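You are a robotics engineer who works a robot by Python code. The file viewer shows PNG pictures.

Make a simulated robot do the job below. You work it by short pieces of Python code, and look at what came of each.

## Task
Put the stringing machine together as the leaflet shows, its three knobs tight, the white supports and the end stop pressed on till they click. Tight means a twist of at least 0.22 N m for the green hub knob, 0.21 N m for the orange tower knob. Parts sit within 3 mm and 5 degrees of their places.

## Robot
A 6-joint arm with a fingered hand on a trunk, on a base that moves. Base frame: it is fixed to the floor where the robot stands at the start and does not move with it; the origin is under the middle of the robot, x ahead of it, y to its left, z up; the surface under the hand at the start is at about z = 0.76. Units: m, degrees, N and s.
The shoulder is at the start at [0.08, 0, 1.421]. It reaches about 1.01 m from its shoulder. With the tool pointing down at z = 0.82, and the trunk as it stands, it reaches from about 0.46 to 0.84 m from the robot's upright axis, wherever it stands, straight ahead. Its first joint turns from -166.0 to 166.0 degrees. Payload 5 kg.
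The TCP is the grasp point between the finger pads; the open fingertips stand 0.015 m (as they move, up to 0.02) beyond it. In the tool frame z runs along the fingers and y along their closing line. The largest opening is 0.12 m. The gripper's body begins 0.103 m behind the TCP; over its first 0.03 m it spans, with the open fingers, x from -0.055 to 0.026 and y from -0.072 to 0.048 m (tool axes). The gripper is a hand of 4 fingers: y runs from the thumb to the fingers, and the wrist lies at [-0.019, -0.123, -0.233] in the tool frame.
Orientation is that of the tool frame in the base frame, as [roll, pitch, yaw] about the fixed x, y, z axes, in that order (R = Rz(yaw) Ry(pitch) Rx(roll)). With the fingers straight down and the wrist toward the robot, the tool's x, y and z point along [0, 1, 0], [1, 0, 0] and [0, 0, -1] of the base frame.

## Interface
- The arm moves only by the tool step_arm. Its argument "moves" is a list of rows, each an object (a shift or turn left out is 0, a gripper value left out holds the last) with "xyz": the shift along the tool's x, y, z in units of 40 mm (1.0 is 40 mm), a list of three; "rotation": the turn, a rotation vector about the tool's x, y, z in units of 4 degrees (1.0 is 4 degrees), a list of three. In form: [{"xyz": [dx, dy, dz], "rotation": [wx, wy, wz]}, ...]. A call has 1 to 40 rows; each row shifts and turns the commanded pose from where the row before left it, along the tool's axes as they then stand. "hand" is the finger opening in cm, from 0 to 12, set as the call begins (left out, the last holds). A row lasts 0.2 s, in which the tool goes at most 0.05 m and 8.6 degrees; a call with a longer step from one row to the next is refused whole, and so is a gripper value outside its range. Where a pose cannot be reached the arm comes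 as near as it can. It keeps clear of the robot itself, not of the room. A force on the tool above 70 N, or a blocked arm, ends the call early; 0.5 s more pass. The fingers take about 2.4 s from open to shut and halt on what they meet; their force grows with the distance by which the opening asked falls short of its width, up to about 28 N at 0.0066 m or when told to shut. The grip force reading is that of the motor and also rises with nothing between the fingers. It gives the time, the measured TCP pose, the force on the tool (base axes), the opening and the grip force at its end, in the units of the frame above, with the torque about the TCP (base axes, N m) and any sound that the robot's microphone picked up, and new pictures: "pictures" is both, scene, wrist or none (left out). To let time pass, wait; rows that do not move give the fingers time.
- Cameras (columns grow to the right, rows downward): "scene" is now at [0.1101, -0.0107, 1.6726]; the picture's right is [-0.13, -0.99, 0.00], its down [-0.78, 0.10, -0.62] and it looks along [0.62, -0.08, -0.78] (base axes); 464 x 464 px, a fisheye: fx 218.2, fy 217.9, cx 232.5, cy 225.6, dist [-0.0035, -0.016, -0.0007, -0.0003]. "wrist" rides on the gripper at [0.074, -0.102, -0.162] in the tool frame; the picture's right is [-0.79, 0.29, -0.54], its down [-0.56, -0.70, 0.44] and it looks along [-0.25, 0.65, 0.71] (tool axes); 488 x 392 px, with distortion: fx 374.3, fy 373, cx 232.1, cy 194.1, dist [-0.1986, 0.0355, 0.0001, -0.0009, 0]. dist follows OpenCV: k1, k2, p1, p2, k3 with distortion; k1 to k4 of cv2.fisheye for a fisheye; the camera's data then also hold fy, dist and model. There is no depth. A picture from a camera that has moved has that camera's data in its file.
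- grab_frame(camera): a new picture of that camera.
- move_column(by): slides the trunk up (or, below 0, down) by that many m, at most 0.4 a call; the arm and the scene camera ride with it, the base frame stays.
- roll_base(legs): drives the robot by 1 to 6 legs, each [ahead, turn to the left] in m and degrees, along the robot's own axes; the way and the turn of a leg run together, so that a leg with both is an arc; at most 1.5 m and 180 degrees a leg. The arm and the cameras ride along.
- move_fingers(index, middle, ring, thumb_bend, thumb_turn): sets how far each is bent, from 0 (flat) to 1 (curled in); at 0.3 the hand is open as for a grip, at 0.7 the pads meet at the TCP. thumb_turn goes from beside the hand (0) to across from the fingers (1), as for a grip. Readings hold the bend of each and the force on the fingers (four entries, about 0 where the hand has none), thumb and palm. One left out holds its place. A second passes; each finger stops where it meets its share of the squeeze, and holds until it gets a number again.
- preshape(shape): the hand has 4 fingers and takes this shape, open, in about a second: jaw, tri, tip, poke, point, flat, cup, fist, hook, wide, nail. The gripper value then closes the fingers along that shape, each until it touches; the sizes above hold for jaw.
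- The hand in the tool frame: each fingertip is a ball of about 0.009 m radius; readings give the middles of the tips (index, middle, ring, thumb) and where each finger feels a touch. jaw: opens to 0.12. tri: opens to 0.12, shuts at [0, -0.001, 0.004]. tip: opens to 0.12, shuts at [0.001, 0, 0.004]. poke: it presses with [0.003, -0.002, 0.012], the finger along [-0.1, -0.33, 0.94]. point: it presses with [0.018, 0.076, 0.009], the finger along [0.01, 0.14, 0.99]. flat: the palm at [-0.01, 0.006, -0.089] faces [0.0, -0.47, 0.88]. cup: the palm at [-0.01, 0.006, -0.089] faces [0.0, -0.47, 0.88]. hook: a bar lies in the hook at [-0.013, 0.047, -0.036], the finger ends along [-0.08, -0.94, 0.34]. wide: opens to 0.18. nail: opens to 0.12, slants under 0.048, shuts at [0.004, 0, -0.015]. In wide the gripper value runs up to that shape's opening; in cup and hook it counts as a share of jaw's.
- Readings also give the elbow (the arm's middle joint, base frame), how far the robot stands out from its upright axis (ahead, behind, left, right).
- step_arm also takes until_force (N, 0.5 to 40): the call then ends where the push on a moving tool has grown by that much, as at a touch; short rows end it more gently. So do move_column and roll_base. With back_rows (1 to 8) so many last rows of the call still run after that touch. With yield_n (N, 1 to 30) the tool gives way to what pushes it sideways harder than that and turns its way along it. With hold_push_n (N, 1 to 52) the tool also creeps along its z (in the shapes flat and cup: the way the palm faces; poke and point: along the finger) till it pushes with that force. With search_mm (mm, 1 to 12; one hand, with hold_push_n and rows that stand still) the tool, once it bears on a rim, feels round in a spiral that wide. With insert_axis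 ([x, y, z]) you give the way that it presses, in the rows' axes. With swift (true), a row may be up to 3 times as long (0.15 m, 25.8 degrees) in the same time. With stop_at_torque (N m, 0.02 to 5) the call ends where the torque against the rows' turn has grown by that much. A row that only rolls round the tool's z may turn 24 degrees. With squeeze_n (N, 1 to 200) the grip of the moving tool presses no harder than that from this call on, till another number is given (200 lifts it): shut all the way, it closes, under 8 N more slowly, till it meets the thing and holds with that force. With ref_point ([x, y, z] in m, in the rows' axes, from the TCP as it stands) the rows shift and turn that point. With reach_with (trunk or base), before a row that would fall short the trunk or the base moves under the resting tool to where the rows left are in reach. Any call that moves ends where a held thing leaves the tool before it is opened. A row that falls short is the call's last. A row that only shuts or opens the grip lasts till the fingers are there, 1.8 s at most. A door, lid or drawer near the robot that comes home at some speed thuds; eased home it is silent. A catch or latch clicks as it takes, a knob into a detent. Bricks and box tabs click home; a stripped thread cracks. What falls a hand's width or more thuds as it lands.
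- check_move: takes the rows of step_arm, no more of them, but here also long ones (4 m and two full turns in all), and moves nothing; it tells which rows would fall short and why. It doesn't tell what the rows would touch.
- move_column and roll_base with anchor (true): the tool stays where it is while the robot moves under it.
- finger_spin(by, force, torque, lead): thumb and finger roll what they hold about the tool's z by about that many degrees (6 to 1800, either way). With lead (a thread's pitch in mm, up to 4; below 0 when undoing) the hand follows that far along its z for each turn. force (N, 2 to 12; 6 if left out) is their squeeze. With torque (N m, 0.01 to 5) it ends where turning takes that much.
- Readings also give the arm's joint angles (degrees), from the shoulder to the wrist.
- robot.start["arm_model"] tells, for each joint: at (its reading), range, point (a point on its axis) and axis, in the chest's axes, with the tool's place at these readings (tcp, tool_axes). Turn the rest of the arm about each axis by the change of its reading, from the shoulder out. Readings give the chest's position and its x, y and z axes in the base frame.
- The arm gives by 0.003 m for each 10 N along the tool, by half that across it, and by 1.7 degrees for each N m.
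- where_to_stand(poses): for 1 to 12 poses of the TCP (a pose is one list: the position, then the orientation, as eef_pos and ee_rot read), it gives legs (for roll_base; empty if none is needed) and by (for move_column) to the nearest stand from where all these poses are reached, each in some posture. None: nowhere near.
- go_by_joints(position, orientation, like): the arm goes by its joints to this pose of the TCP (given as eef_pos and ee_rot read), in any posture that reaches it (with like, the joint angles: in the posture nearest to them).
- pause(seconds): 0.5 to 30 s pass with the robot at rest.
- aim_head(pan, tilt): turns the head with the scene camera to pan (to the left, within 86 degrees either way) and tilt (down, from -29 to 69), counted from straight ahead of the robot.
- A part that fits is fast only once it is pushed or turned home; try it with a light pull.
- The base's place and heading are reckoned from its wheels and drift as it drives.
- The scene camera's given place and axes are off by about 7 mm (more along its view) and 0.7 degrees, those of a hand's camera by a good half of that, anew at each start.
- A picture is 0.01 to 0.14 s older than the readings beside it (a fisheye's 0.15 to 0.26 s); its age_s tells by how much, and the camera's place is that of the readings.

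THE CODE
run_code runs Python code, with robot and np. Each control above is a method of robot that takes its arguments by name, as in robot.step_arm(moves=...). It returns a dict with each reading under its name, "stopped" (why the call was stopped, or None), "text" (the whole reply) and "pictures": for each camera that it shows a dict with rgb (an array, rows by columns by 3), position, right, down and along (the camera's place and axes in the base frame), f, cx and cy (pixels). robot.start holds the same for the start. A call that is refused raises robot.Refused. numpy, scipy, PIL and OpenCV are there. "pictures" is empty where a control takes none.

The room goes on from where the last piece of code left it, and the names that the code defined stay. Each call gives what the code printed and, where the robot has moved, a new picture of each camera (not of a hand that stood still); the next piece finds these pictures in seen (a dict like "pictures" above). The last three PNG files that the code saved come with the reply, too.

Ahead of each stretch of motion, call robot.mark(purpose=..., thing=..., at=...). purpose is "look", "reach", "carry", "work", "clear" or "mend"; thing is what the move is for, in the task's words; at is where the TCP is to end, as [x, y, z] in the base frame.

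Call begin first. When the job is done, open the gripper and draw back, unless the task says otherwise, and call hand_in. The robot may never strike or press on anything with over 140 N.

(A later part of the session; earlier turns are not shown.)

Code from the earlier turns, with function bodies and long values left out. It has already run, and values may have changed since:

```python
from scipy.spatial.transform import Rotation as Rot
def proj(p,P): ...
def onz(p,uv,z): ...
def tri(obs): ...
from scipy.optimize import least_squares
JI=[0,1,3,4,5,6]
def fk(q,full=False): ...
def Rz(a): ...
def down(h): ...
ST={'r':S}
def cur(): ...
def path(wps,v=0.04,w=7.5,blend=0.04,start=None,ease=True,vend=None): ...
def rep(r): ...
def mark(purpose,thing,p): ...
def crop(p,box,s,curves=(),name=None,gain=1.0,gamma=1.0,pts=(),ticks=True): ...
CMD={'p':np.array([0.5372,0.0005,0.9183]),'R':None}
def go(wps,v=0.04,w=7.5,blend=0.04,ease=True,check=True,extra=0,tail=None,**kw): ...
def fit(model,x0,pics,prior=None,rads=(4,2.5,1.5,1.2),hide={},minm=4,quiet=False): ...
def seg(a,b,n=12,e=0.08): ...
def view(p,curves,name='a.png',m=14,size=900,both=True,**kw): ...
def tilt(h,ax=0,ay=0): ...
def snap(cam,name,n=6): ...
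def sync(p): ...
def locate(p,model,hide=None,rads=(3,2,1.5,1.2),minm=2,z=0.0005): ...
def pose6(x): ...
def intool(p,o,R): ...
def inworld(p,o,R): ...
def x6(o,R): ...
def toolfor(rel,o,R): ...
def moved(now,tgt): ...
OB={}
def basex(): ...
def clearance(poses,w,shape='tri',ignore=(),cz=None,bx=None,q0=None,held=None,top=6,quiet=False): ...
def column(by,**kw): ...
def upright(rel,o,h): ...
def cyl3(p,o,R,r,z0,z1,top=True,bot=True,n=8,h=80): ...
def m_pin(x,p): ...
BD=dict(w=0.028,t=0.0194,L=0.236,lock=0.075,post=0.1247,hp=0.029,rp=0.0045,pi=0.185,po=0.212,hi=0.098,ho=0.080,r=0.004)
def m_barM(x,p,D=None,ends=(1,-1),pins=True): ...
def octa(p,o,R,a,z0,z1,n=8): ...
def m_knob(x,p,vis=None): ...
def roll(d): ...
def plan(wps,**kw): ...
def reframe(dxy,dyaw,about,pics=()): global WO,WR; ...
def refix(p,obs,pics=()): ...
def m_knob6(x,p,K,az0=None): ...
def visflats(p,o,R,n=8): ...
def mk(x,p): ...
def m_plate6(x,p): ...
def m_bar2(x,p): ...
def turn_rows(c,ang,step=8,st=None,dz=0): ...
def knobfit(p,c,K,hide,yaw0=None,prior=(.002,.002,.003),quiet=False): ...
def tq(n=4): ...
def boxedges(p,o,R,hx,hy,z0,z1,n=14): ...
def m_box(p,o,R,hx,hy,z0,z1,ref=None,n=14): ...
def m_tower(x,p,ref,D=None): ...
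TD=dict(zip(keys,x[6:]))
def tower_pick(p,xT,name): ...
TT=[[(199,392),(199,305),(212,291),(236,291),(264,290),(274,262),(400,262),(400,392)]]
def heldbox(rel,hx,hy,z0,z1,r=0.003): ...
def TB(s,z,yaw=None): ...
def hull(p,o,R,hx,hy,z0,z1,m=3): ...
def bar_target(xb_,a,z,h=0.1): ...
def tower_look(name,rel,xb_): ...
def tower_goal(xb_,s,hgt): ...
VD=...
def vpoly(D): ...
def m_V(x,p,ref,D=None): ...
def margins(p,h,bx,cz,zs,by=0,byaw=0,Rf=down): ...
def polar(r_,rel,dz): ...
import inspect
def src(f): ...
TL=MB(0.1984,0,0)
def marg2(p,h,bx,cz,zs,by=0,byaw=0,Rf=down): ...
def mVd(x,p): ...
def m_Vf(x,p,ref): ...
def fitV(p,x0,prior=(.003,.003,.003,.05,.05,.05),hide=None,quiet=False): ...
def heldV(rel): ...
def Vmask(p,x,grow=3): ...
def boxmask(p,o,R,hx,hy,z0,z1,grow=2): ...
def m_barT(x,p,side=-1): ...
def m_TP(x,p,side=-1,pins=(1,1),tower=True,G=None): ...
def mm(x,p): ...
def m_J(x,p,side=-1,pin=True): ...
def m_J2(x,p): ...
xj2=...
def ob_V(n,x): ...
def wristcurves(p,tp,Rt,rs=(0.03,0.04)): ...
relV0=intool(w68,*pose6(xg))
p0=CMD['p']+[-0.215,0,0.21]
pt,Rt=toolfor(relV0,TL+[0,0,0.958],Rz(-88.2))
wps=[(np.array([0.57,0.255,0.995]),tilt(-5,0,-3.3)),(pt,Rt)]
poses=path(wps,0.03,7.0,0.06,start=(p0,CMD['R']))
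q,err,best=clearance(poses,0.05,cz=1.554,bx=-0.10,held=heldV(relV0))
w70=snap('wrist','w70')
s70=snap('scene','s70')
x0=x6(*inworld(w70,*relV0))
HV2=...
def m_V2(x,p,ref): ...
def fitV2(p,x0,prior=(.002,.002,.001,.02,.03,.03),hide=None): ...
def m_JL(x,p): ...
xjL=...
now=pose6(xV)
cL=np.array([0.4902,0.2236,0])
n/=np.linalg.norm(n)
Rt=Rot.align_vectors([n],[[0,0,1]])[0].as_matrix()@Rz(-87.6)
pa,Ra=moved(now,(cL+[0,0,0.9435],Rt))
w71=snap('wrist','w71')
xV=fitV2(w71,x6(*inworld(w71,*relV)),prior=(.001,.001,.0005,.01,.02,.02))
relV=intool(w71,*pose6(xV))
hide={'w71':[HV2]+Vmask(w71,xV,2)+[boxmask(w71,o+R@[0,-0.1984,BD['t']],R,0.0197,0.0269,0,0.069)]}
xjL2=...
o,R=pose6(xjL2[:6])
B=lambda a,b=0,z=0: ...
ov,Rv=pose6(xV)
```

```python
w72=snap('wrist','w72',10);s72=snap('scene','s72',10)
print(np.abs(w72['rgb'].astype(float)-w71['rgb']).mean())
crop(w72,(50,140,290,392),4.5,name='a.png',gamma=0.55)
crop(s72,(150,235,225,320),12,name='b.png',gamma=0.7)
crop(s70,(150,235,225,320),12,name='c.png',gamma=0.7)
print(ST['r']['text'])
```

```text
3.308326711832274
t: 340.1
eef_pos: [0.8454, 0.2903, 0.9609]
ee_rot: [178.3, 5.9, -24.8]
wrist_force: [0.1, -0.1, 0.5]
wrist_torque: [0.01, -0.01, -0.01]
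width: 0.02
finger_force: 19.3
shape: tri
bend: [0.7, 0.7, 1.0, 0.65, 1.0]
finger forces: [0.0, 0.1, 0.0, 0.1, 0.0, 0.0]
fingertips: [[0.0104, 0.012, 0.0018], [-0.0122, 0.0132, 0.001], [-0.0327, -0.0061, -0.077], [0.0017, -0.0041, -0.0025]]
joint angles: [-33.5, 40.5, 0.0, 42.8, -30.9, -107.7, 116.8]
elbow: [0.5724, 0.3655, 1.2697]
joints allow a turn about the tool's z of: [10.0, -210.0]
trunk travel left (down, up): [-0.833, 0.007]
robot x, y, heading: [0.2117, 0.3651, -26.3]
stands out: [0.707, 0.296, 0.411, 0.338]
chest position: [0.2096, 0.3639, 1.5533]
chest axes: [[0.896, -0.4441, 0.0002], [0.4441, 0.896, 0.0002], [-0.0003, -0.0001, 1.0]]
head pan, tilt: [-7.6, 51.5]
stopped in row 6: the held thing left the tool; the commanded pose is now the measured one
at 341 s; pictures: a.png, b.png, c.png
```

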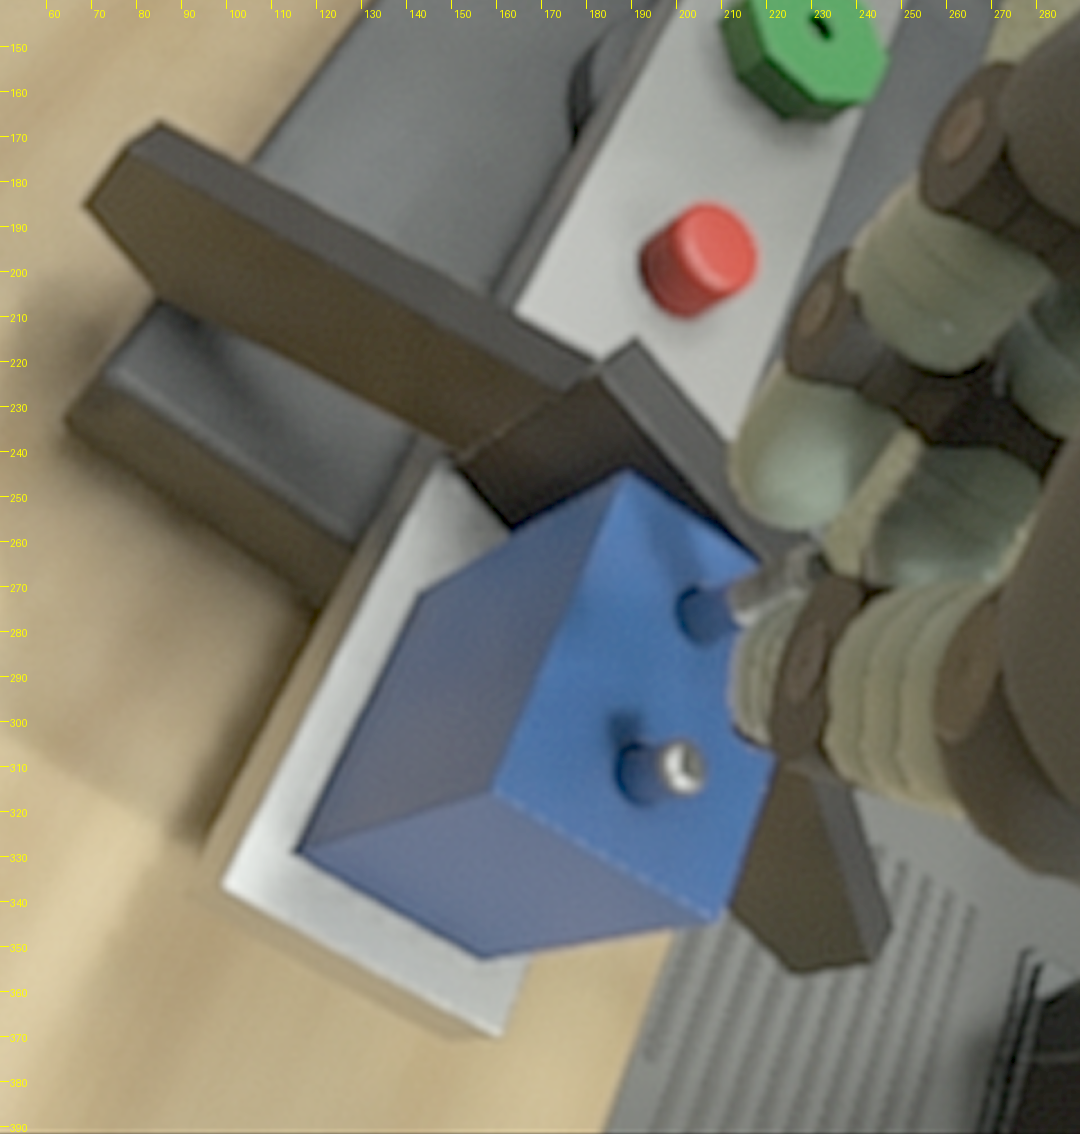

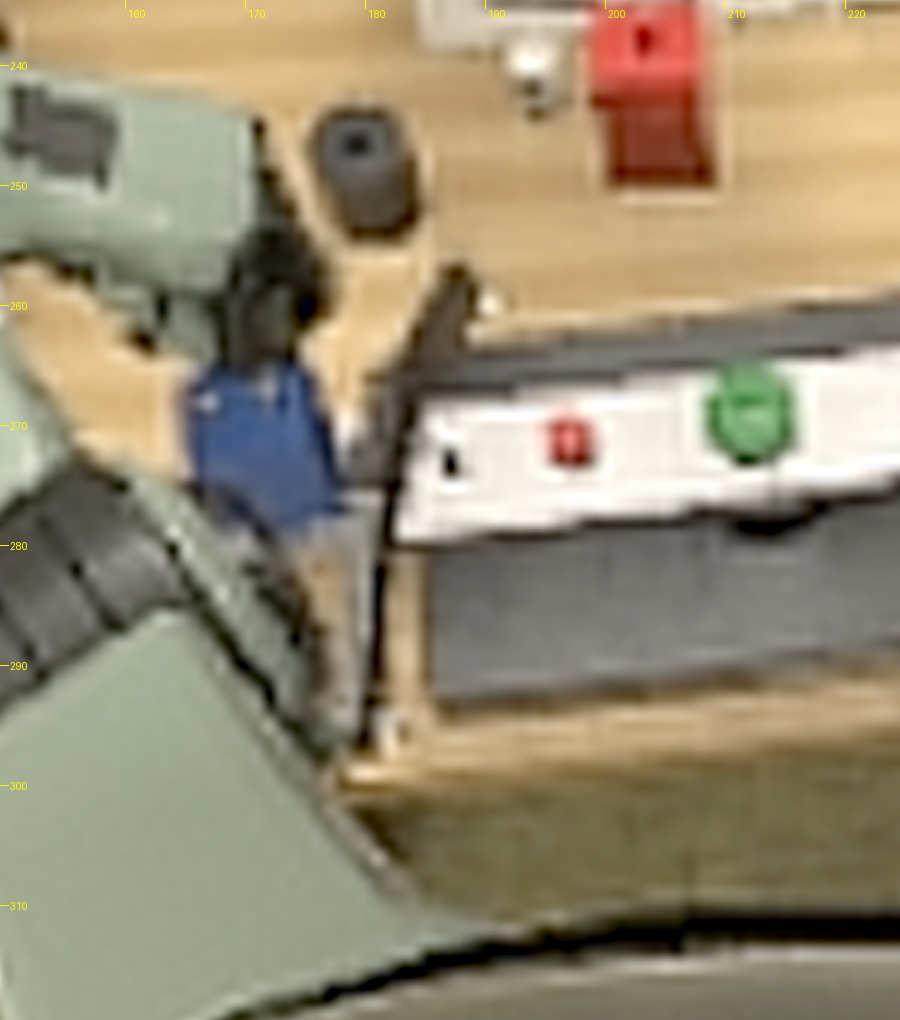

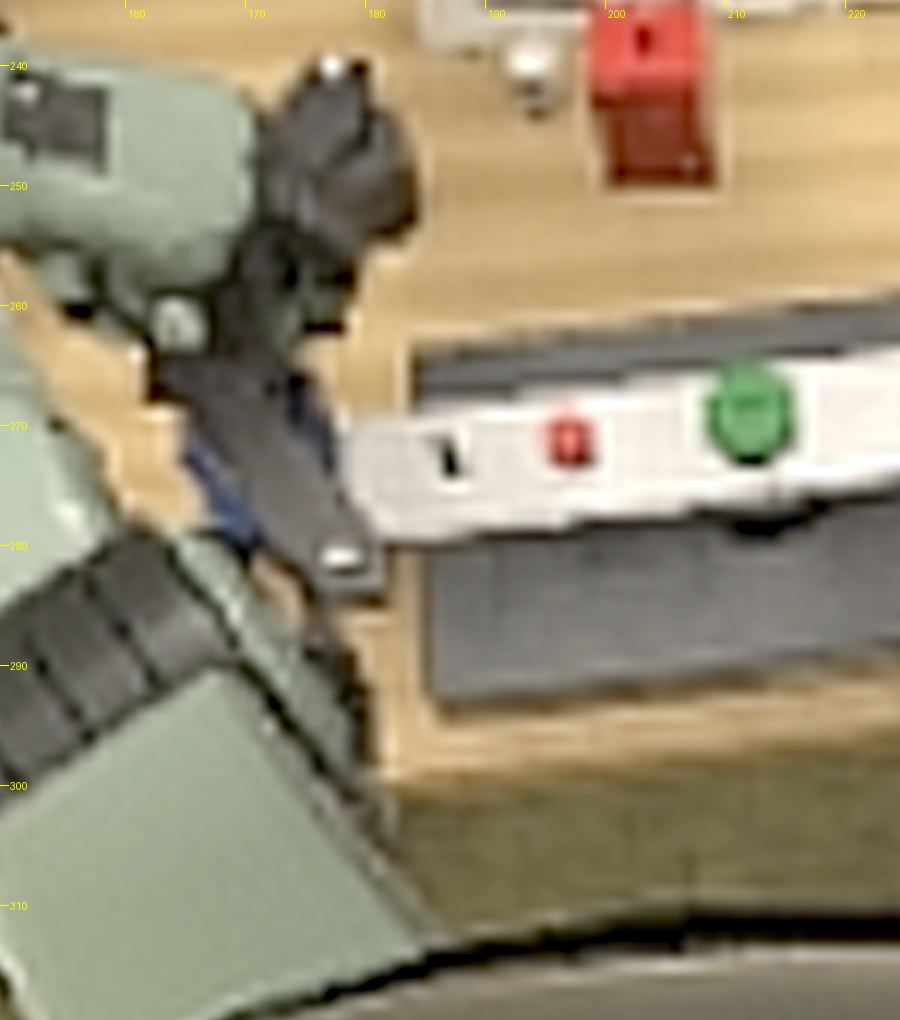

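```python
D=VD
ob=[((-D['hs'],D['hw'],0),(183,222)),((D['hs'],D['hw'],0),(151,243)),((D['s2'],D['t2'],0),(77.5,172)),((D['s1'],D['t2'],0),(68,185)),((D['s2'],D['t2'],D['T']),(85,166.3)),((-D['hs'],D['hw'],D['T']),(190.5,214.7)),((D['s2'],-D['t2'],0),(243,353)),((D['s2'],-D['t2'],D['T']),(248,346)),((D['s1'],-D['t2'],0),(227,356))]
X=np.array([a for a,b in ob]);U=np.array([b for a,b in ob],float)
R0=Rot.from_euler('x',90,degrees=True).as_matrix()@Rz(-88)
def pose_(x,R0=R0): return x[:3],Rot.from_rotvec(x[3:6]).as_matrix()@R0
r=least_squares(lambda x:(proj(w72,pose_(x)[0]+X@pose_(x)[1].T)-U).ravel(),[0.49,0.165,0.87,0,0,0]);print(r.fun.round(1))
oF,RF=pose_(r.x);print(oF.round(4));print(RF.round(3))
def Vwire(o,R):
    P=np.array(vpoly(VD));out=[]
    for z in(0,VD['T']):
        for i in range(len(P)): out.append(seg(o+R@[*P[i],z],o+R@[*P[(i+1)%len(P)],z],6,0))
    for s in(1,-1): out.append(seg(o+R@[0.0535,s*0.1,VD['T']],o+R@[0.0535,s*0.1,0.023],3,0))
    return out
crop(w72,(50,140,290,392),4.5,Vwire(oF,RF),name='a.png',gamma=0.55)
crop(s72,(150,235,225,320),12,Vwire(oF,RF),name='b.png',gamma=0.7)
o,R=pose6(xjL2[:6])
for nm,P in(('front edge bot+',(D['hs'],D['hw'],0)),('front edge top+',(D['hs'],D['hw'],D['T'])),('front edge bot-',(D['hs'],-D['hw'],0)),('front edge top-',(D['hs'],-D['hw'],D['T'])),('back bot',(-D['hs'],0,0)),('back top',(-D['hs'],0,D['T'])),('tip+',(D['s1'],D['t2'],D['T'])),('tip+i',(D['s1'],D['t1'],D['T'])),('tip-',(D['s1'],-D['t2'],D['T'])),('tip-i',(D['s1'],-D['t1'],D['T']))):
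    Pw=oF+RF@P;print(nm,Pw.round(4),'bar frame (b,a,z)',(R.T@(Pw-o)-[0,0,BD['t']]).round(4))
print(OB['plate'])
```

```text
[-0.1  0.2 -1.   0.8 -0.3 -0.1 -0.   0.1  1.  -0.3  0.1 -0.4  0.6  0.6
  0.5 -1.1 -0.9  0.1]
[0.4917 0.1771 0.868 ]
[[-0.01   0.975 -0.222]
 [-0.009 -0.222 -0.975]
 [-1.    -0.007  0.011]]
front edge bot+ [0.516  0.1713 0.841 ] bar frame (b,a,z) [ 0.0246  0.1455 -0.0002]
front edge top+ [0.5136 0.1608 0.8411] bar frame (b,a,z) [ 0.0217  0.1352 -0.0002]
front edge bot- [0.467  0.1825 0.8414] bar frame (b,a,z) [-0.0238  0.159   0.0002]
front edge top- [0.4646 0.172  0.8415] bar frame (b,a,z) [-0.0267  0.1487  0.0003]
back bot [0.492  0.1774 0.8948] bar frame (b,a,z) [0.0009 0.1525 0.0536]
back top [0.4896 0.1669 0.8949] bar frame (b,a,z) [-0.0019  0.1422  0.0537]
tip+ [0.5986 0.141  0.8012] bar frame (b,a,z) [ 0.1057  0.1115 -0.0401]
tip+i [0.577  0.1459 0.8014] bar frame (b,a,z) [ 0.0844  0.1174 -0.0399]
tip- [0.3788 0.1911 0.8029] bar frame (b,a,z) [-0.1115  0.1719 -0.0383]
tip-i [0.4004 0.1862 0.8027] bar frame (b,a,z) [-0.0901  0.166  -0.0384]
('b', array([ 0.50484875, -0.09831989,  0.779     ]), array([0.085, 0.272, 0.02 ]), array([[ 0.99950656, -0.03141076,  0.        ],
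       [ 0.03141076,  0.99950656,  0.        ],
       [ 0.        ,  0.        ,  1.        ]]))
at 341 s; pictures: a.png, b.png
```

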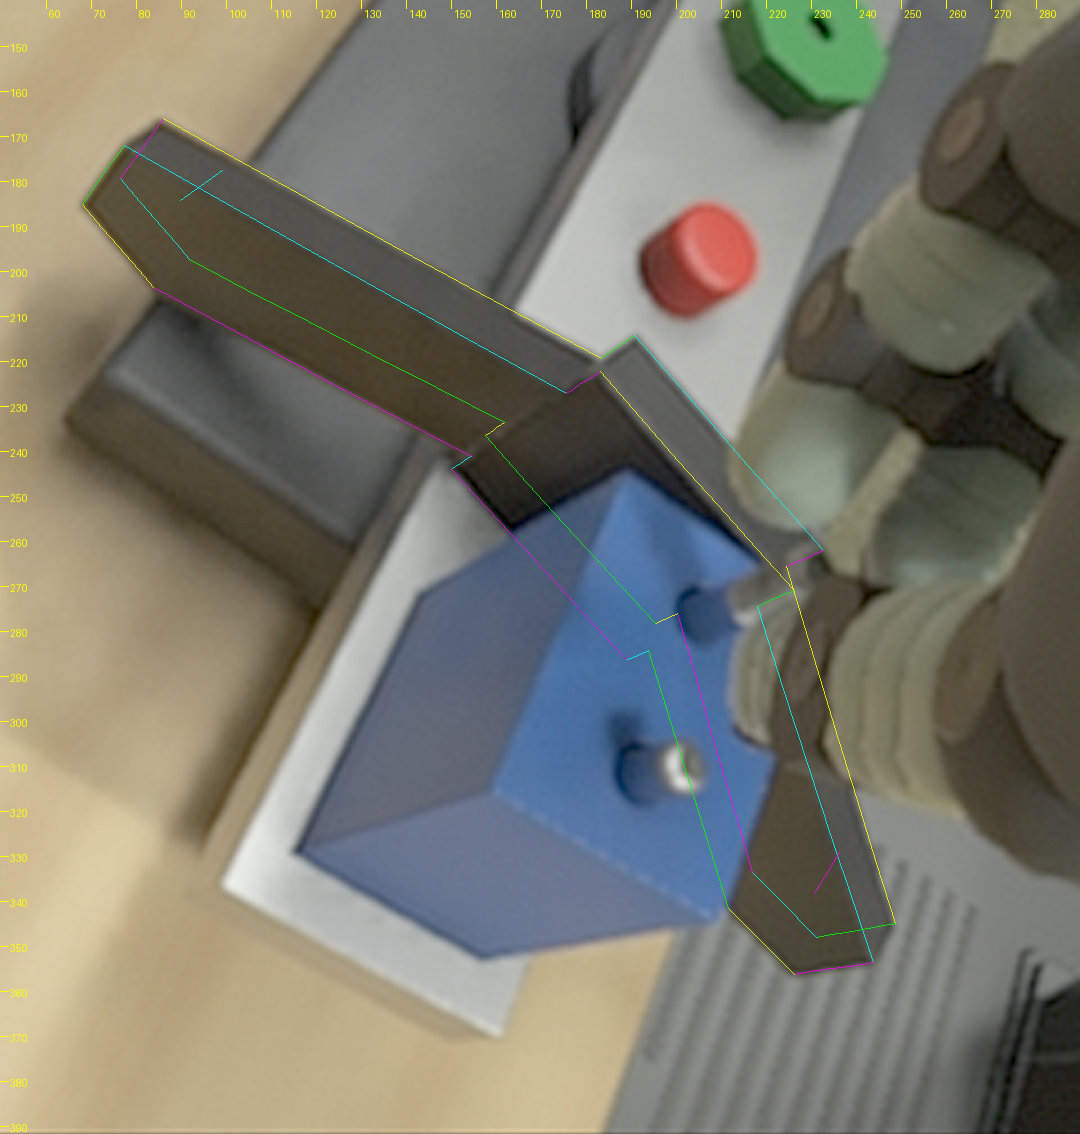

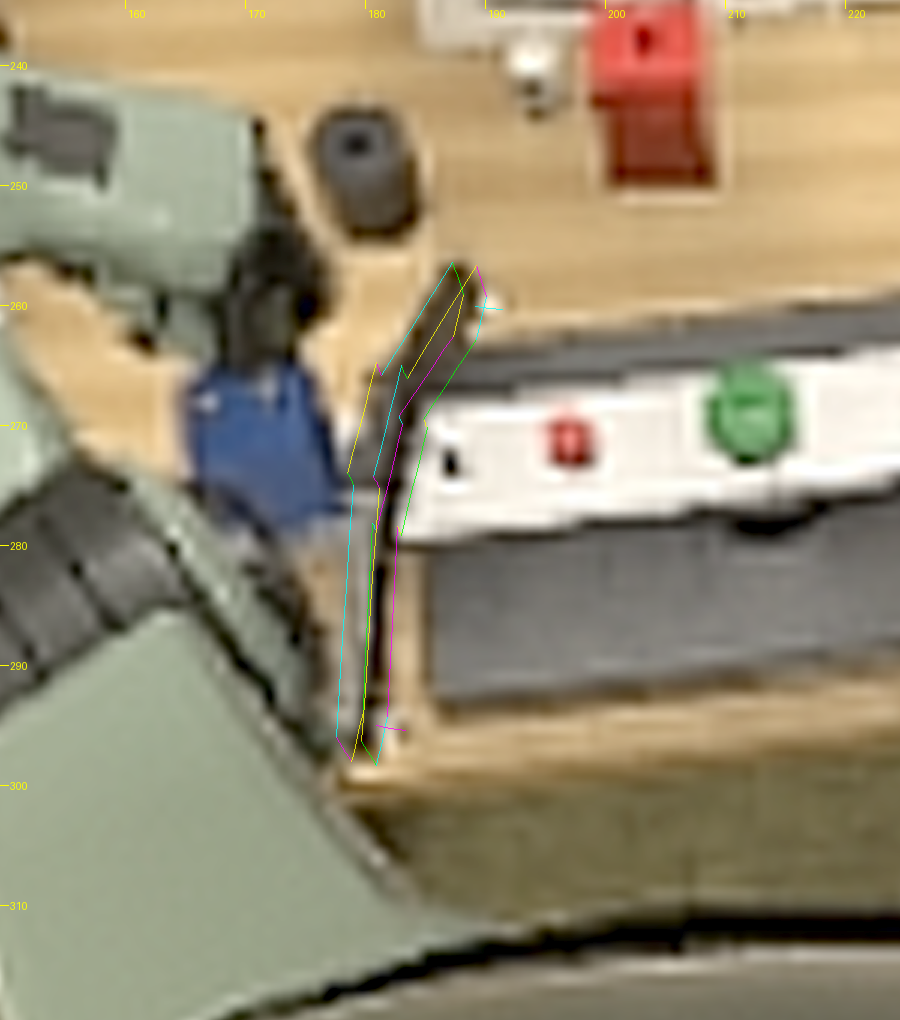

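```python
def m_V3(o,R,p,ref):
    """all edges of the V that face the camera (no self-occlusion test beyond that)"""
    D=VD;P=np.array(vpoly(D));cl=ref[1].T@(p['position']-ref[0]);out=[];T=D['T'];n=len(P)
    fv=[np.dot(cl[:2]-P[i],[(P[(i+1)%n]-P[i])[1],-(P[(i+1)%n]-P[i])[0]])>0 for i in range(n)]
    for i in range(n):
        a,b=P[i],P[(i+1)%n];Ln=np.linalg.norm(b-a)
        if Ln<0.012:continue
        for z,vis in((0,cl[2]<0),(T,cl[2]>T)):
            if vis or fv[i]: out.append(seg(o+R@[*a,z],o+R@[*b,z],int(Ln/0.003)+3,0.12))
    for i in range(n):
        if (fv[i] or fv[i-1]) and i in(3,4,6,7,9,10): out.append(seg(o+R@[*P[i],0],o+R@[*P[i],T],5,0.2))
    return out
def fitV3(p,o0,R0,hide,prior=(.002,.002,.001,.02,.02,.02),rads=(2.5,2,1.5,1.2)):
    ps=lambda x:(o0+x[:3],Rot.from_rotvec(x[3:6]).as_matrix()@R0)
    x=fit(lambda x,q:m_V3(*ps(x),q,(o0,R0)),np.zeros(6),[p],prior=prior,hide={p['name']:hide},rads=rads,minm=1.5)
    return ps(x)
o,R=pose6(xjL2[:6]);tLo=o+R@[0,0.1984,BD['t']];tLR=R
HS=[(208,392),(208,305),(208,240),(222,195),(236,165),(270,130),(335,100),(488,100),(488,392),(300,392),(245,325),(215,312)]
HS=[[(209,300),(209,240),(222,195),(236,165),(270,130),(335,100),(488,100),(488,392),(300,392),(245,325),(215,312)]]
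oF,RF=fitV3(w72,oF,RF,HS+[boxmask(w72,tLo,tLR,0.0197,0.0269,0,0.069)])
print(oF.round(4),RF.round(3))
hinge=lambda o,R:o+R@[-0.0232,0,VD['T']/2]
H0=hinge(oF,RF);hF=np.degrees(np.arctan2(RF[1,1],RF[0,1]));print(H0,hF)
for k in('towerL','pin_iL','pin_oL','postL'):print(k,OB[k])
sync(w72)
wps=[(CMD['p']+[0,-0.004,0.018],tilt(-80,0,-4)),(np.r_[H0[:2],0.975],down(hF))]
poses=plan(wps) if False else path(wps,0.03,7.5,0.03,start=(CMD['p'],CMD['R']))
clearance(poses,0.02)
clearance([(np.r_[H0[:2],z],down(hF)) for z in(0.975,0.93,0.91,0.895)],0.066,shape='tip',q0=marg2(np.r_[H0[:2],0],hF,-0.10,1.553,(0.975,))[1])
print(marg2(np.r_[H0[:2],0],hF,-0.10,1.553,(0.895,1.05)))
C=np.array([0.63,0.297,0]);
for s in(-55,-60,-65,-70):
    print(s,[(cz,marg2(C,s,-0.1014,cz,(0.775,0.82))[0]) for cz in(1.2,1.24,1.28,1.32,1.36)],[(cz,marg2(C+[-0.01,0.02,0],s+90,-0.1014,cz,(0.775,0.86))[0]) for cz in(1.28,1.32,1.36)])
```

```text
fit [0.0009, 0.0003, 0.0002, 0.0043, 0.0062, -0.0044] sd(e-3) [0.1, 0.14, 0.16, 1.61, 1.32, 0.81] n 217 med px 0.10
[0.4926 0.1774 0.8682] [[-0.016  0.974 -0.227]
 [-0.005 -0.227 -0.974]
 [-1.    -0.014  0.008]]
[0.49175649 0.1723037  0.89144652] -13.101235994005469
towerL ('b', array([0.49478474, 0.22192202, 0.8765    ]), array([0.02  , 0.027 , 0.0345]), array([[ 0.99950656, -0.03141076,  0.        ],
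       [ 0.03141076,  0.99950656,  0.        ],
       [ 0.        ,  0.        ,  1.        ]]))
pin_iL ('c', array([0.49520565, 0.20852863]), 0.004, 0.84, 0.94)
pin_oL ('c', array([0.49435756, 0.2355153 ]), 0.004, 0.84, 0.922)
postL ('c', array([0.49709029, 0.14855823]), 0.0045, 0.84, 0.87)
ik err 0.4344 elbow x 0.05 q [5.0, 4.0, 57.0, -66.0, 53.0, 144.0] min margin 0 step 133 | pin_iL-finger 15mm@0, pin_oL-thumb 31mm@0, towerL-finger 42mm@0, VRw1-arm 66mm@12, VRp1-arm 76mm@12, postL-finger 91mm@12
ik err 1.5459 elbow x 0.39 q [10.0, 124.0, 2.0, 131.0, -91.0, -172.0] min margin 0 step 40 | towerL-thumb 17mm@2, postL-finger 31mm@3, pin_iL-curled 34mm@3, bar-finger 40mm@3, pin_oL-thumb 54mm@2, redpin-finger 61mm@3
('  --   ', array([  5.38560388,  -1.8602909 ,  78.83237724, 101.73720054,
       -48.63404755, -17.46885825]))
-55 [(1.2, '  --   '), (1.24, '  --   '), (1.28, '  --   '), (1.32, '  --   '), (1.36, '  --   ')] [(1.28, '  --   '), (1.32, '  --   '), (1.36, '  --   ')]
-60 [(1.2, '  --   '), (1.24, '  --   '), (1.28, '  --   '), (1.32, '  --   '), (1.36, '  --   ')] [(1.28, '  --   '), (1.32, '  --   '), (1.36, '  --   ')]
-65 [(1.2, '  --   '), (1.24, '  --   '), (1.28, '  --   '), (1.32, '  --   '), (1.36, '  --   ')] [(1.28, '  --   '), (1.32, '  --   '), (1.36, '  --   ')]
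-70 [(1.2, 'm60(j4)'), (1.24, '  --   '), (1.28, '  --   '), (1.32, '  --   '), (1.36, '  --   ')] [(1.28, '  --   '), (1.32, '  --   '), (1.36, '  --   ')]
at 341 s; pictures: none, as the robot has not moved
```

```python
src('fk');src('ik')
import types,builtins
used=set()
def names(co):
    s=set(co.co_names)
    for c_ in co.co_consts:
        if isinstance(c_,types.CodeType): s|=names(c_)
    return s
G_=globals();usedby={}
for k,f in list(G_.items()):
    if isinstance(f,types.FunctionType) and f.__globals__ is G_:
        for n_ in names(f.__code__):
            if n_ in G_ and not isinstance(G_[n_],(types.FunctionType,types.ModuleType,type)): usedby.setdefault(n_,[]).append(k)
print({k:v[:5] for k,v in usedby.items()})
print(robot.start['arm_model'])
```

```text
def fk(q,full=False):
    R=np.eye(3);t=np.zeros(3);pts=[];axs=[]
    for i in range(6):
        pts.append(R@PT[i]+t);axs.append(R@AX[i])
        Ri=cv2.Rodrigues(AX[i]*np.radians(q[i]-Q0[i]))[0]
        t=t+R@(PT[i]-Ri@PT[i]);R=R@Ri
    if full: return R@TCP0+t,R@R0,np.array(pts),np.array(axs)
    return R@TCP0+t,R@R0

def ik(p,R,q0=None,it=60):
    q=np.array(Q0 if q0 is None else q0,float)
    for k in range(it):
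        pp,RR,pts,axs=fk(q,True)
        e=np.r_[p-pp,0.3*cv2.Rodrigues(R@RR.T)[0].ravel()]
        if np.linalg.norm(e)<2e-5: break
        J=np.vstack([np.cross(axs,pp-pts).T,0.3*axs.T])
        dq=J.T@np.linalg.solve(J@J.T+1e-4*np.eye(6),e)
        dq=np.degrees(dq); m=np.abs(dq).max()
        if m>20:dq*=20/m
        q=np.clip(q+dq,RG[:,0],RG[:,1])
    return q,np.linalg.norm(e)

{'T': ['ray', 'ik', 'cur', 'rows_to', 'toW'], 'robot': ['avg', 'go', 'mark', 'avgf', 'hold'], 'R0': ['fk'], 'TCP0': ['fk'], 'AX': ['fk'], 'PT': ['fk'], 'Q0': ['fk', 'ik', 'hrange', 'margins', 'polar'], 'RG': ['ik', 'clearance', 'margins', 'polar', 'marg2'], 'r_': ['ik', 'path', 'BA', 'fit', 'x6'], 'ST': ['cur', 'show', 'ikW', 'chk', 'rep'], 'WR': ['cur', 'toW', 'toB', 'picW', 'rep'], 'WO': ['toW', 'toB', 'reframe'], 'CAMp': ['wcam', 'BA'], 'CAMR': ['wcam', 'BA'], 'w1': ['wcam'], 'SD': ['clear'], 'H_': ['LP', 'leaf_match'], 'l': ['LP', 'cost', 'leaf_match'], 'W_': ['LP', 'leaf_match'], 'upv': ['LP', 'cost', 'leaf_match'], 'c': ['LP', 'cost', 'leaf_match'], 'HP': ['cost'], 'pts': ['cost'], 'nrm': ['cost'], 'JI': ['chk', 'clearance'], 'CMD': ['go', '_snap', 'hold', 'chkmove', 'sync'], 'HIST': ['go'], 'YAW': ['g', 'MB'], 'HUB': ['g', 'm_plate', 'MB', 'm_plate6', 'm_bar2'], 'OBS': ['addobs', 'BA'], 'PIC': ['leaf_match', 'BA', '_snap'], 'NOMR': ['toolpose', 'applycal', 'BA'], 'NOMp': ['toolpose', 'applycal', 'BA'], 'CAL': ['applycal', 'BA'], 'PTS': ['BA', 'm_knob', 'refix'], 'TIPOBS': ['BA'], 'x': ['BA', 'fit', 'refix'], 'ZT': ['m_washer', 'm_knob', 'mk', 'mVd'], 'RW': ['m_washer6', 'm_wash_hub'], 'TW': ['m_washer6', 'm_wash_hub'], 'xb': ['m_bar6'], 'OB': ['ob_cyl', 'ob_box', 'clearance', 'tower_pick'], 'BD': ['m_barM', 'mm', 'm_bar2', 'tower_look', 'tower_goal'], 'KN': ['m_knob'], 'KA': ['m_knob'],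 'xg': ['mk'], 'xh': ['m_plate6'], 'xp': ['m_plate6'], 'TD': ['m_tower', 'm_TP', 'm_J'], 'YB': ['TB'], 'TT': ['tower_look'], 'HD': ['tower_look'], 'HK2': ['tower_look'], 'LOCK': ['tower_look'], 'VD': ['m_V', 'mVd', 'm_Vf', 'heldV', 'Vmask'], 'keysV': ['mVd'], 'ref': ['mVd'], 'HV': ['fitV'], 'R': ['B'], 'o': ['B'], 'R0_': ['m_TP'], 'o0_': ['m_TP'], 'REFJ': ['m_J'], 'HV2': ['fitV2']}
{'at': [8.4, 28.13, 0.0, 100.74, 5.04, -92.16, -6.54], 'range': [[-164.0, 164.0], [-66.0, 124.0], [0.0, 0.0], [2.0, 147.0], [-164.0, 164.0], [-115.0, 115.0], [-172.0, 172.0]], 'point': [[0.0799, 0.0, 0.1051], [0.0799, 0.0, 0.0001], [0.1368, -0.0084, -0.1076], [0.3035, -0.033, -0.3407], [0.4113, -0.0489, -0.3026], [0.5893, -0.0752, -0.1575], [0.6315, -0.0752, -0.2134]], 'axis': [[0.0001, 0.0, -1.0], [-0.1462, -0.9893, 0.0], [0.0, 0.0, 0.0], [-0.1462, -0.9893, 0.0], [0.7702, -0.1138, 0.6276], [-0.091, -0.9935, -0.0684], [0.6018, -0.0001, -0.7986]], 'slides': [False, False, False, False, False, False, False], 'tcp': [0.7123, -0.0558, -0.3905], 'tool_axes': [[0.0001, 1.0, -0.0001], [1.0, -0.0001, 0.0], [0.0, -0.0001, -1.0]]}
at 341 s; pictures: none, as the robot has not moved
```

```python
R0=Rot.from_matrix(np.array(robot.start['arm_model']['tool_axes']).T).as_matrix()
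q=np.array(ST['r']['joint angles'])[JI];pp,RR=fk(q);print(pp+[basex(),0,1.5533],cur()[0],np.degrees(Rot.from_matrix(RR@cur()[1].T).as_rotvec()))
wps=[(CMD['p']+[0,-0.004,0.018],tilt(-80,0,-4)),(np.r_[H0[:2],0.975],down(hF))]
poses=path(wps,0.03,7.5,0.03,start=(CMD['p'],CMD['R']))
clearance(poses,0.02)
clearance([(np.r_[H0[:2],z],down(hF)) for z in(0.975,0.93,0.91,0.895)],0.066,shape='tip',q0=marg2(np.r_[H0[:2],0],hF,-0.10,1.553,(0.975,))[1])
print(marg2(np.r_[H0[:2],0],hF,-0.10,1.553,(0.895,0.98)),marg2(np.r_[H0[:2],0],hF,-0.10,1.553,(1.05,)))
CV=np.array([0.63,0.297,0]);
for s in(-55,-60,-65,-70):
    print(s,[(cz,marg2(CV,s,-0.1014,cz,(0.775,0.82))[0]) for cz in(1.2,1.24,1.28,1.32,1.36)],[(cz,marg2(CV+[-0.01,0.02,0],s+90,-0.1014,cz,(0.775,0.86))[0]) for cz in(1.28,1.32,1.36)])
```

```text
[0.4994735  0.21612239 0.96076407] [0.49665251 0.2222705  0.9609    ] [-0.0015758  -0.13208549 -0.70827769]
ik err 0.0000 elbow x 0.16 q [-25.0, 8.0, 98.0, -22.0, -76.0, 38.0] min margin 6 step 10 | pin_iL-finger 15mm@0, pin_oL-thumb 31mm@0, towerL-finger 42mm@0, postL-finger 91mm@12, redpin-finger 111mm@12, bar-finger 111mm@0
ik err 0.0000 elbow x 0.16 q [-25.0, 7.0, 85.0, -24.0, -64.0, 43.0] min margin 39 step 7 | towerL-thumb 17mm@2, postL-finger 31mm@3, pin_iL-curled 34mm@3, bar-finger 40mm@3, pin_oL-thumb 54mm@2, redpin-finger 61mm@3
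('m38(j4)', array([-25.05007178,   7.42031698,  98.93773367, -22.4520049 ,
       -76.75035146,  37.50677048])) ('m28(j4)', array([-25.05020718,  10.05230237, 107.69546857, -21.84810209,
       -87.30498605,  33.17743173]))
-55 [(1.2, 'm11(j4)'), (1.24, 'm16(j4)'), (1.28, 'm21(j4)'), (1.32, '  --   '), (1.36, '  --   ')] [(1.28, 'm35(j4)'), (1.32, 'm41(j4)'), (1.36, 'm46(j4)')]
-60 [(1.2, 'm10(j4)'), (1.24, 'm15(j4)'), (1.28, 'm20(j4)'), (1.32, '  --   '), (1.36, '  --   ')] [(1.28, 'm35(j4)'), (1.32, 'm41(j4)'), (1.36, 'm47(j4)')]
-65 [(1.2, 'm 9(j4)'), (1.24, 'm14(j4)'), (1.28, '  --   '), (1.32, '  --   '), (1.36, '  --   ')] [(1.28, 'm35(j4)'), (1.32, 'm41(j4)'), (1.36, 'm47(j4)')]
-70 [(1.2, 'm 9(j4)'), (1.24, '  --   '), (1.28, '  --   '), (1.32, '  --   '), (1.36, '  --   ')] [(1.28, 'm35(j4)'), (1.32, 'm40(j4)'), (1.36, 'm46(j4)')]
at 341 s; pictures: none, as the robot has not moved
```

```python
mark('mend','black V-arm (left)',H0+[0,0,0.0035])
go(wps,v=0.03,w=7.5,blend=0.03,hand=6)
rep(robot.preshape(shape='tip'))
go([(np.r_[H0[:2],0.928],down(hF))],v=0.012,hand=6.6,extra=1)
print(ST['r']['fingertips'])
w73=snap('wrist','w73');s73=snap('scene','s73')
crop(w73,(60,120,340,392),4,m_V3(oF,RF,w73,(oF,RF))+m_box(w73,tLo,tLR,0.0197,0.0269,0,0.069),name='a.png',gamma=0.6)
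```

```text
t=343.7 p [0.492, 0.1732, 0.9738] h -13.0 tilt [-0.3, -0.0] F [-0.3, -0.4, 1.4] M [-0.03, 0.03, 0.0] w 0.057 ff [0.1, 0.0, 0.1, 0.1, 0.1, 0.0] cz 1.5537  {"joints allow a turn about the tool's z of": [90.0, -200.0]}
   read-cmd mm [0.2, 0.9, -1.2] deg [-0.31, -0.03, 0.07]
t=344.6 p [0.492, 0.1731, 0.974] h -13.0 tilt [-0.2, -0.1] F [-0.3, -0.4, 0.4] M [-0.01, 0.0, 0.01] w 0.1124 ff [0.0, 0.0, 0.1, 0.0, 0.0, 0.1] cz 1.5537  
t=346.2 p [0.4923, 0.1708, 0.9281] h -13.0 tilt [-0.3, -0.0] F [-0.7, -0.0, 0.0] M [-0.0, -0.04, 0.01] w 0.0663 ff [0.1, 0.0, 0.0, 0.0, 0.0, 0.0] cz 1.5537  {"joints allow a turn about the tool's z of": [110.0, -160.0]}
   read-cmd mm [0.5, -1.5, 0.1] deg [-0.31, -0.03, 0.07]
[[-0.0003, 0.0422, 0.0056], [-0.0121, -0.0039, -0.0564], [-0.0335, -0.0082, -0.0653], [0.0006, -0.0429, 0.0038]]
at 346 s; pictures: scene, wrist, a.png
```

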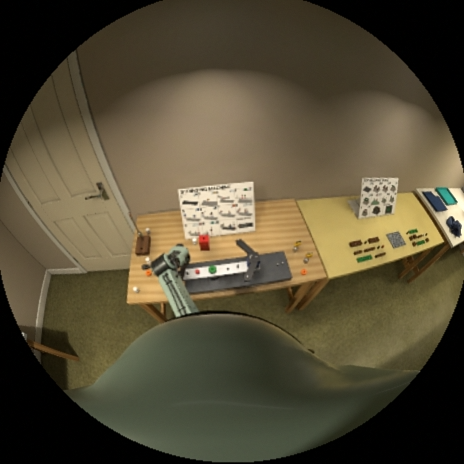

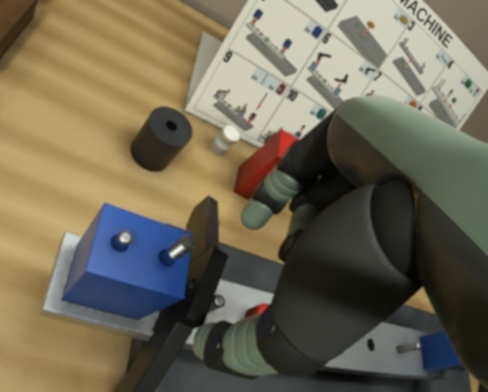

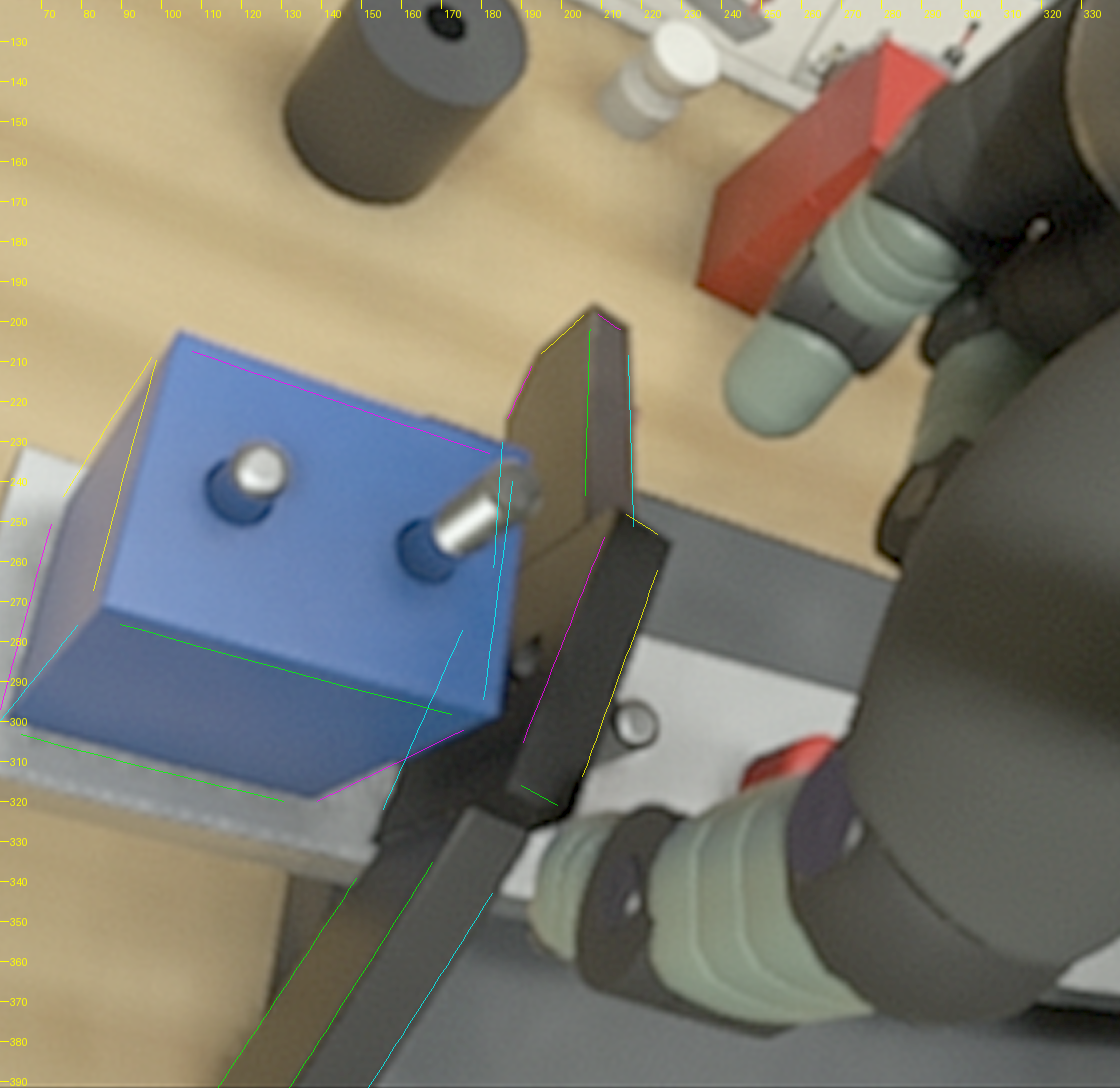

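```python
print(TT)
HTo=[(189,392),(189,335),(200,320),(250,310),(268,298),(278,250),(262,234),(238,226),(238,205),(250,180),(275,155),(335,100),(488,100),(488,392)]
xl=locate(w73,lambda p:m_box(p,tLo,tLR,TD['hy'],TD['hx'],0,TD['H']),hide=[HTo],rads=(5,4,2.5,1.5),z=0.002)
oF2,RF2=fitV3(w73,oF+xl*0.6,RF,[HTo,boxmask(w73,tLo+xl,tLR,0.0197,0.0269,0,0.069),[(165,260),(185,232),(198,240),(195,250),(172,262)]],prior=(.002,.002,.0012,.01,.01,.01),rads=(3,2.5,1.5,1.2))
print(oF2.round(4),RF2.round(3));H1=hinge(oF2,RF2);print(H1,intool(w73,H1,RF2)[0])
crop(w73,(130,180,260,392),5.5,m_V3(oF2,RF2,w73,(oF,RF))+m_box(w73,tLo+xl,tLR,0.0197,0.0269,0,0.069),name='a.png',gamma=0.5)
crop(w73,(160,230,240,345),9,name='b.png',gamma=0.45)
```

```text
[[(199, 392), (199, 305), (212, 291), (236, 291), (264, 290), (274, 262), (400, 262), (400, 392)]]
fit [0.0008, -0.0009, 0.0029] sd(e-3) [0.07, 0.04, 0.16] n 123 med px 0.14
fit [-0.0032, 0.003, 0.0037, 0.0033, -0.0084, 0.0028] sd(e-3) [0.34, 0.33, 0.63, 1.42, 1.67, 0.91] n 199 med px 0.22
[0.4898 0.1798 0.8737] [[-0.007  0.975 -0.224]
 [-0.002 -0.224 -0.975]
 [-1.    -0.007  0.003]]
[0.48880066 0.17464759 0.89691298] [ 0.00271424 -0.00396494  0.03123663]
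at 346 s; pictures: a.png, b.png
```

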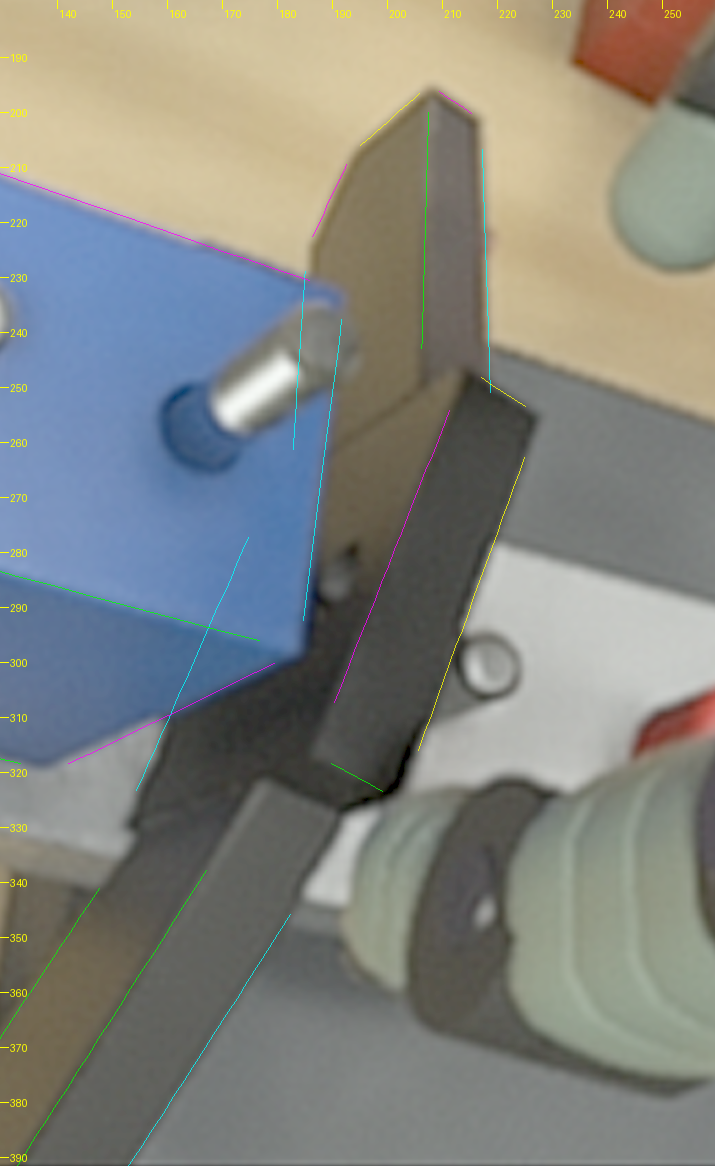

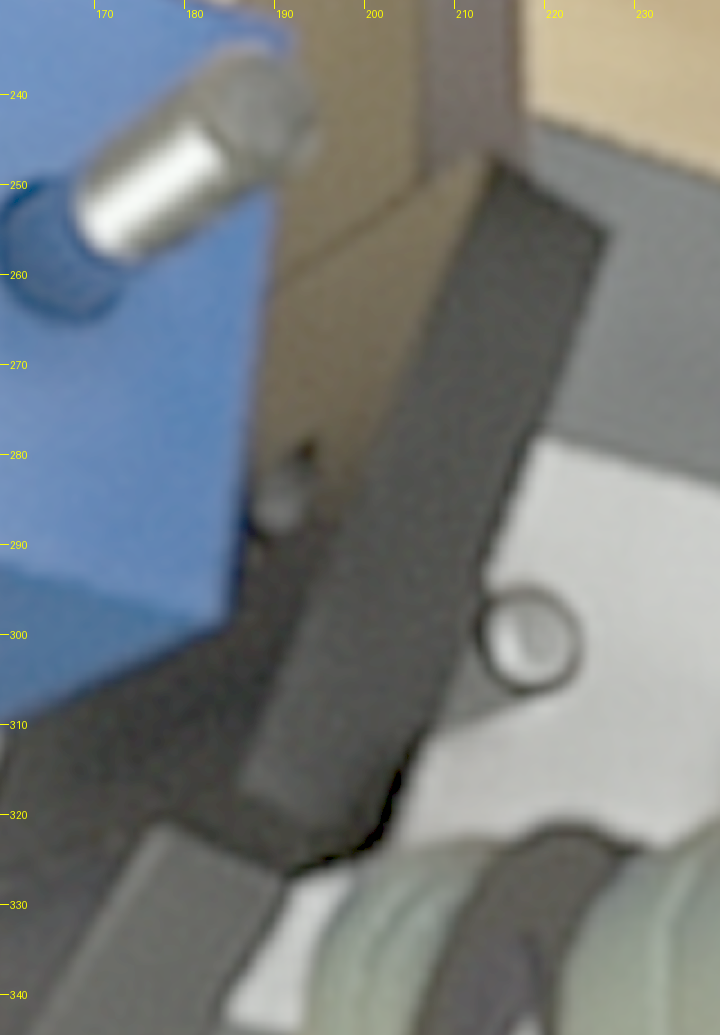

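```python
cn=[(214,247.5),(227,255.3),(186,317.3),(201.5,323.5)]
for z in(0.895,0.8977,0.900):
    Pq=np.array([onz(w73,u,z) for u in cn]);print(z,Pq.mean(0).round(4),'T %.1f %.1f W %.1f %.1f'%tuple(1e3*np.linalg.norm(Pq[a]-Pq[b]) for a,b in((0,1),(2,3),(0,2),(1,3))))
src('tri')
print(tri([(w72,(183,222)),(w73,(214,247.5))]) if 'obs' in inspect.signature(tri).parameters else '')
```

```text
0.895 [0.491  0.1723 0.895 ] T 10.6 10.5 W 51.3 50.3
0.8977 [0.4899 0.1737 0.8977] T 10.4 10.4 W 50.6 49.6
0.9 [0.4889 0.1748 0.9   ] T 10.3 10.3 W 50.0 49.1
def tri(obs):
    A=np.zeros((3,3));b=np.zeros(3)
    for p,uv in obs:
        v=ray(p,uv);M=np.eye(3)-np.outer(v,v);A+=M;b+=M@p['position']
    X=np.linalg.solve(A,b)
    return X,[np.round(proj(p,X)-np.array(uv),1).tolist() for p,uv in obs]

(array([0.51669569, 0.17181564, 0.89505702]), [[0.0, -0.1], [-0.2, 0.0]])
at 346 s; pictures: none, as the robot has not moved
```

```python
sync(w73)
Hc=np.array([0.4903,0.1732,0]);Rh=tilt(hF,-0.8,0)
go([(Hc+[0,0,0.913],Rh)],v=0.008,hand=5.9)
r=go([(Hc+[0,0,0.8925],Rh)],v=0.002,ease=False,until_force=2.5)
print(ST['r']['fingertips'])
w74=snap('wrist','w74')
crop(w74,(150,180,310,370),6,name='a.png',gamma=0.5)
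```

```text
t=347.4 p [0.4902, 0.1743, 0.9124] h -13.0 tilt [-0.2, -0.6] F [0.2, -0.1, -0.1] M [-0.02, -0.01, 0.01] w 0.0592 ff [0.0, 0.0, 0.0, 0.0, 0.0, 0.0] cz 1.5537  {"joints allow a turn about the tool's z of": [110.0, -150.0]}
   read-cmd mm [-0.1, 1.1, -0.6] deg [-0.05, 0.22, 0.07]
t=350.1 p [0.49, 0.1752, 0.8951] h -13.0 tilt [-0.0, -0.9] F [0.0, -0.1, -1.1] M [0.01, -0.02, 0.02] w 0.0592 ff [0.0, 0.0, 0.0, 0.1, 0.0, 0.0] cz 1.5537  {"joints allow a turn about the tool's z of": [100.0, -150.0]}
   read-cmd mm [-0.3, 2.0, 2.6] deg [0.17, -0.14, 0.07]
[[-0.0005, 0.0394, 0.0044], [-0.0121, -0.0039, -0.0564], [-0.0335, -0.0082, -0.0653], [-0.0002, -0.0389, 0.0033]]
at 350 s; pictures: scene, wrist, a.png
```

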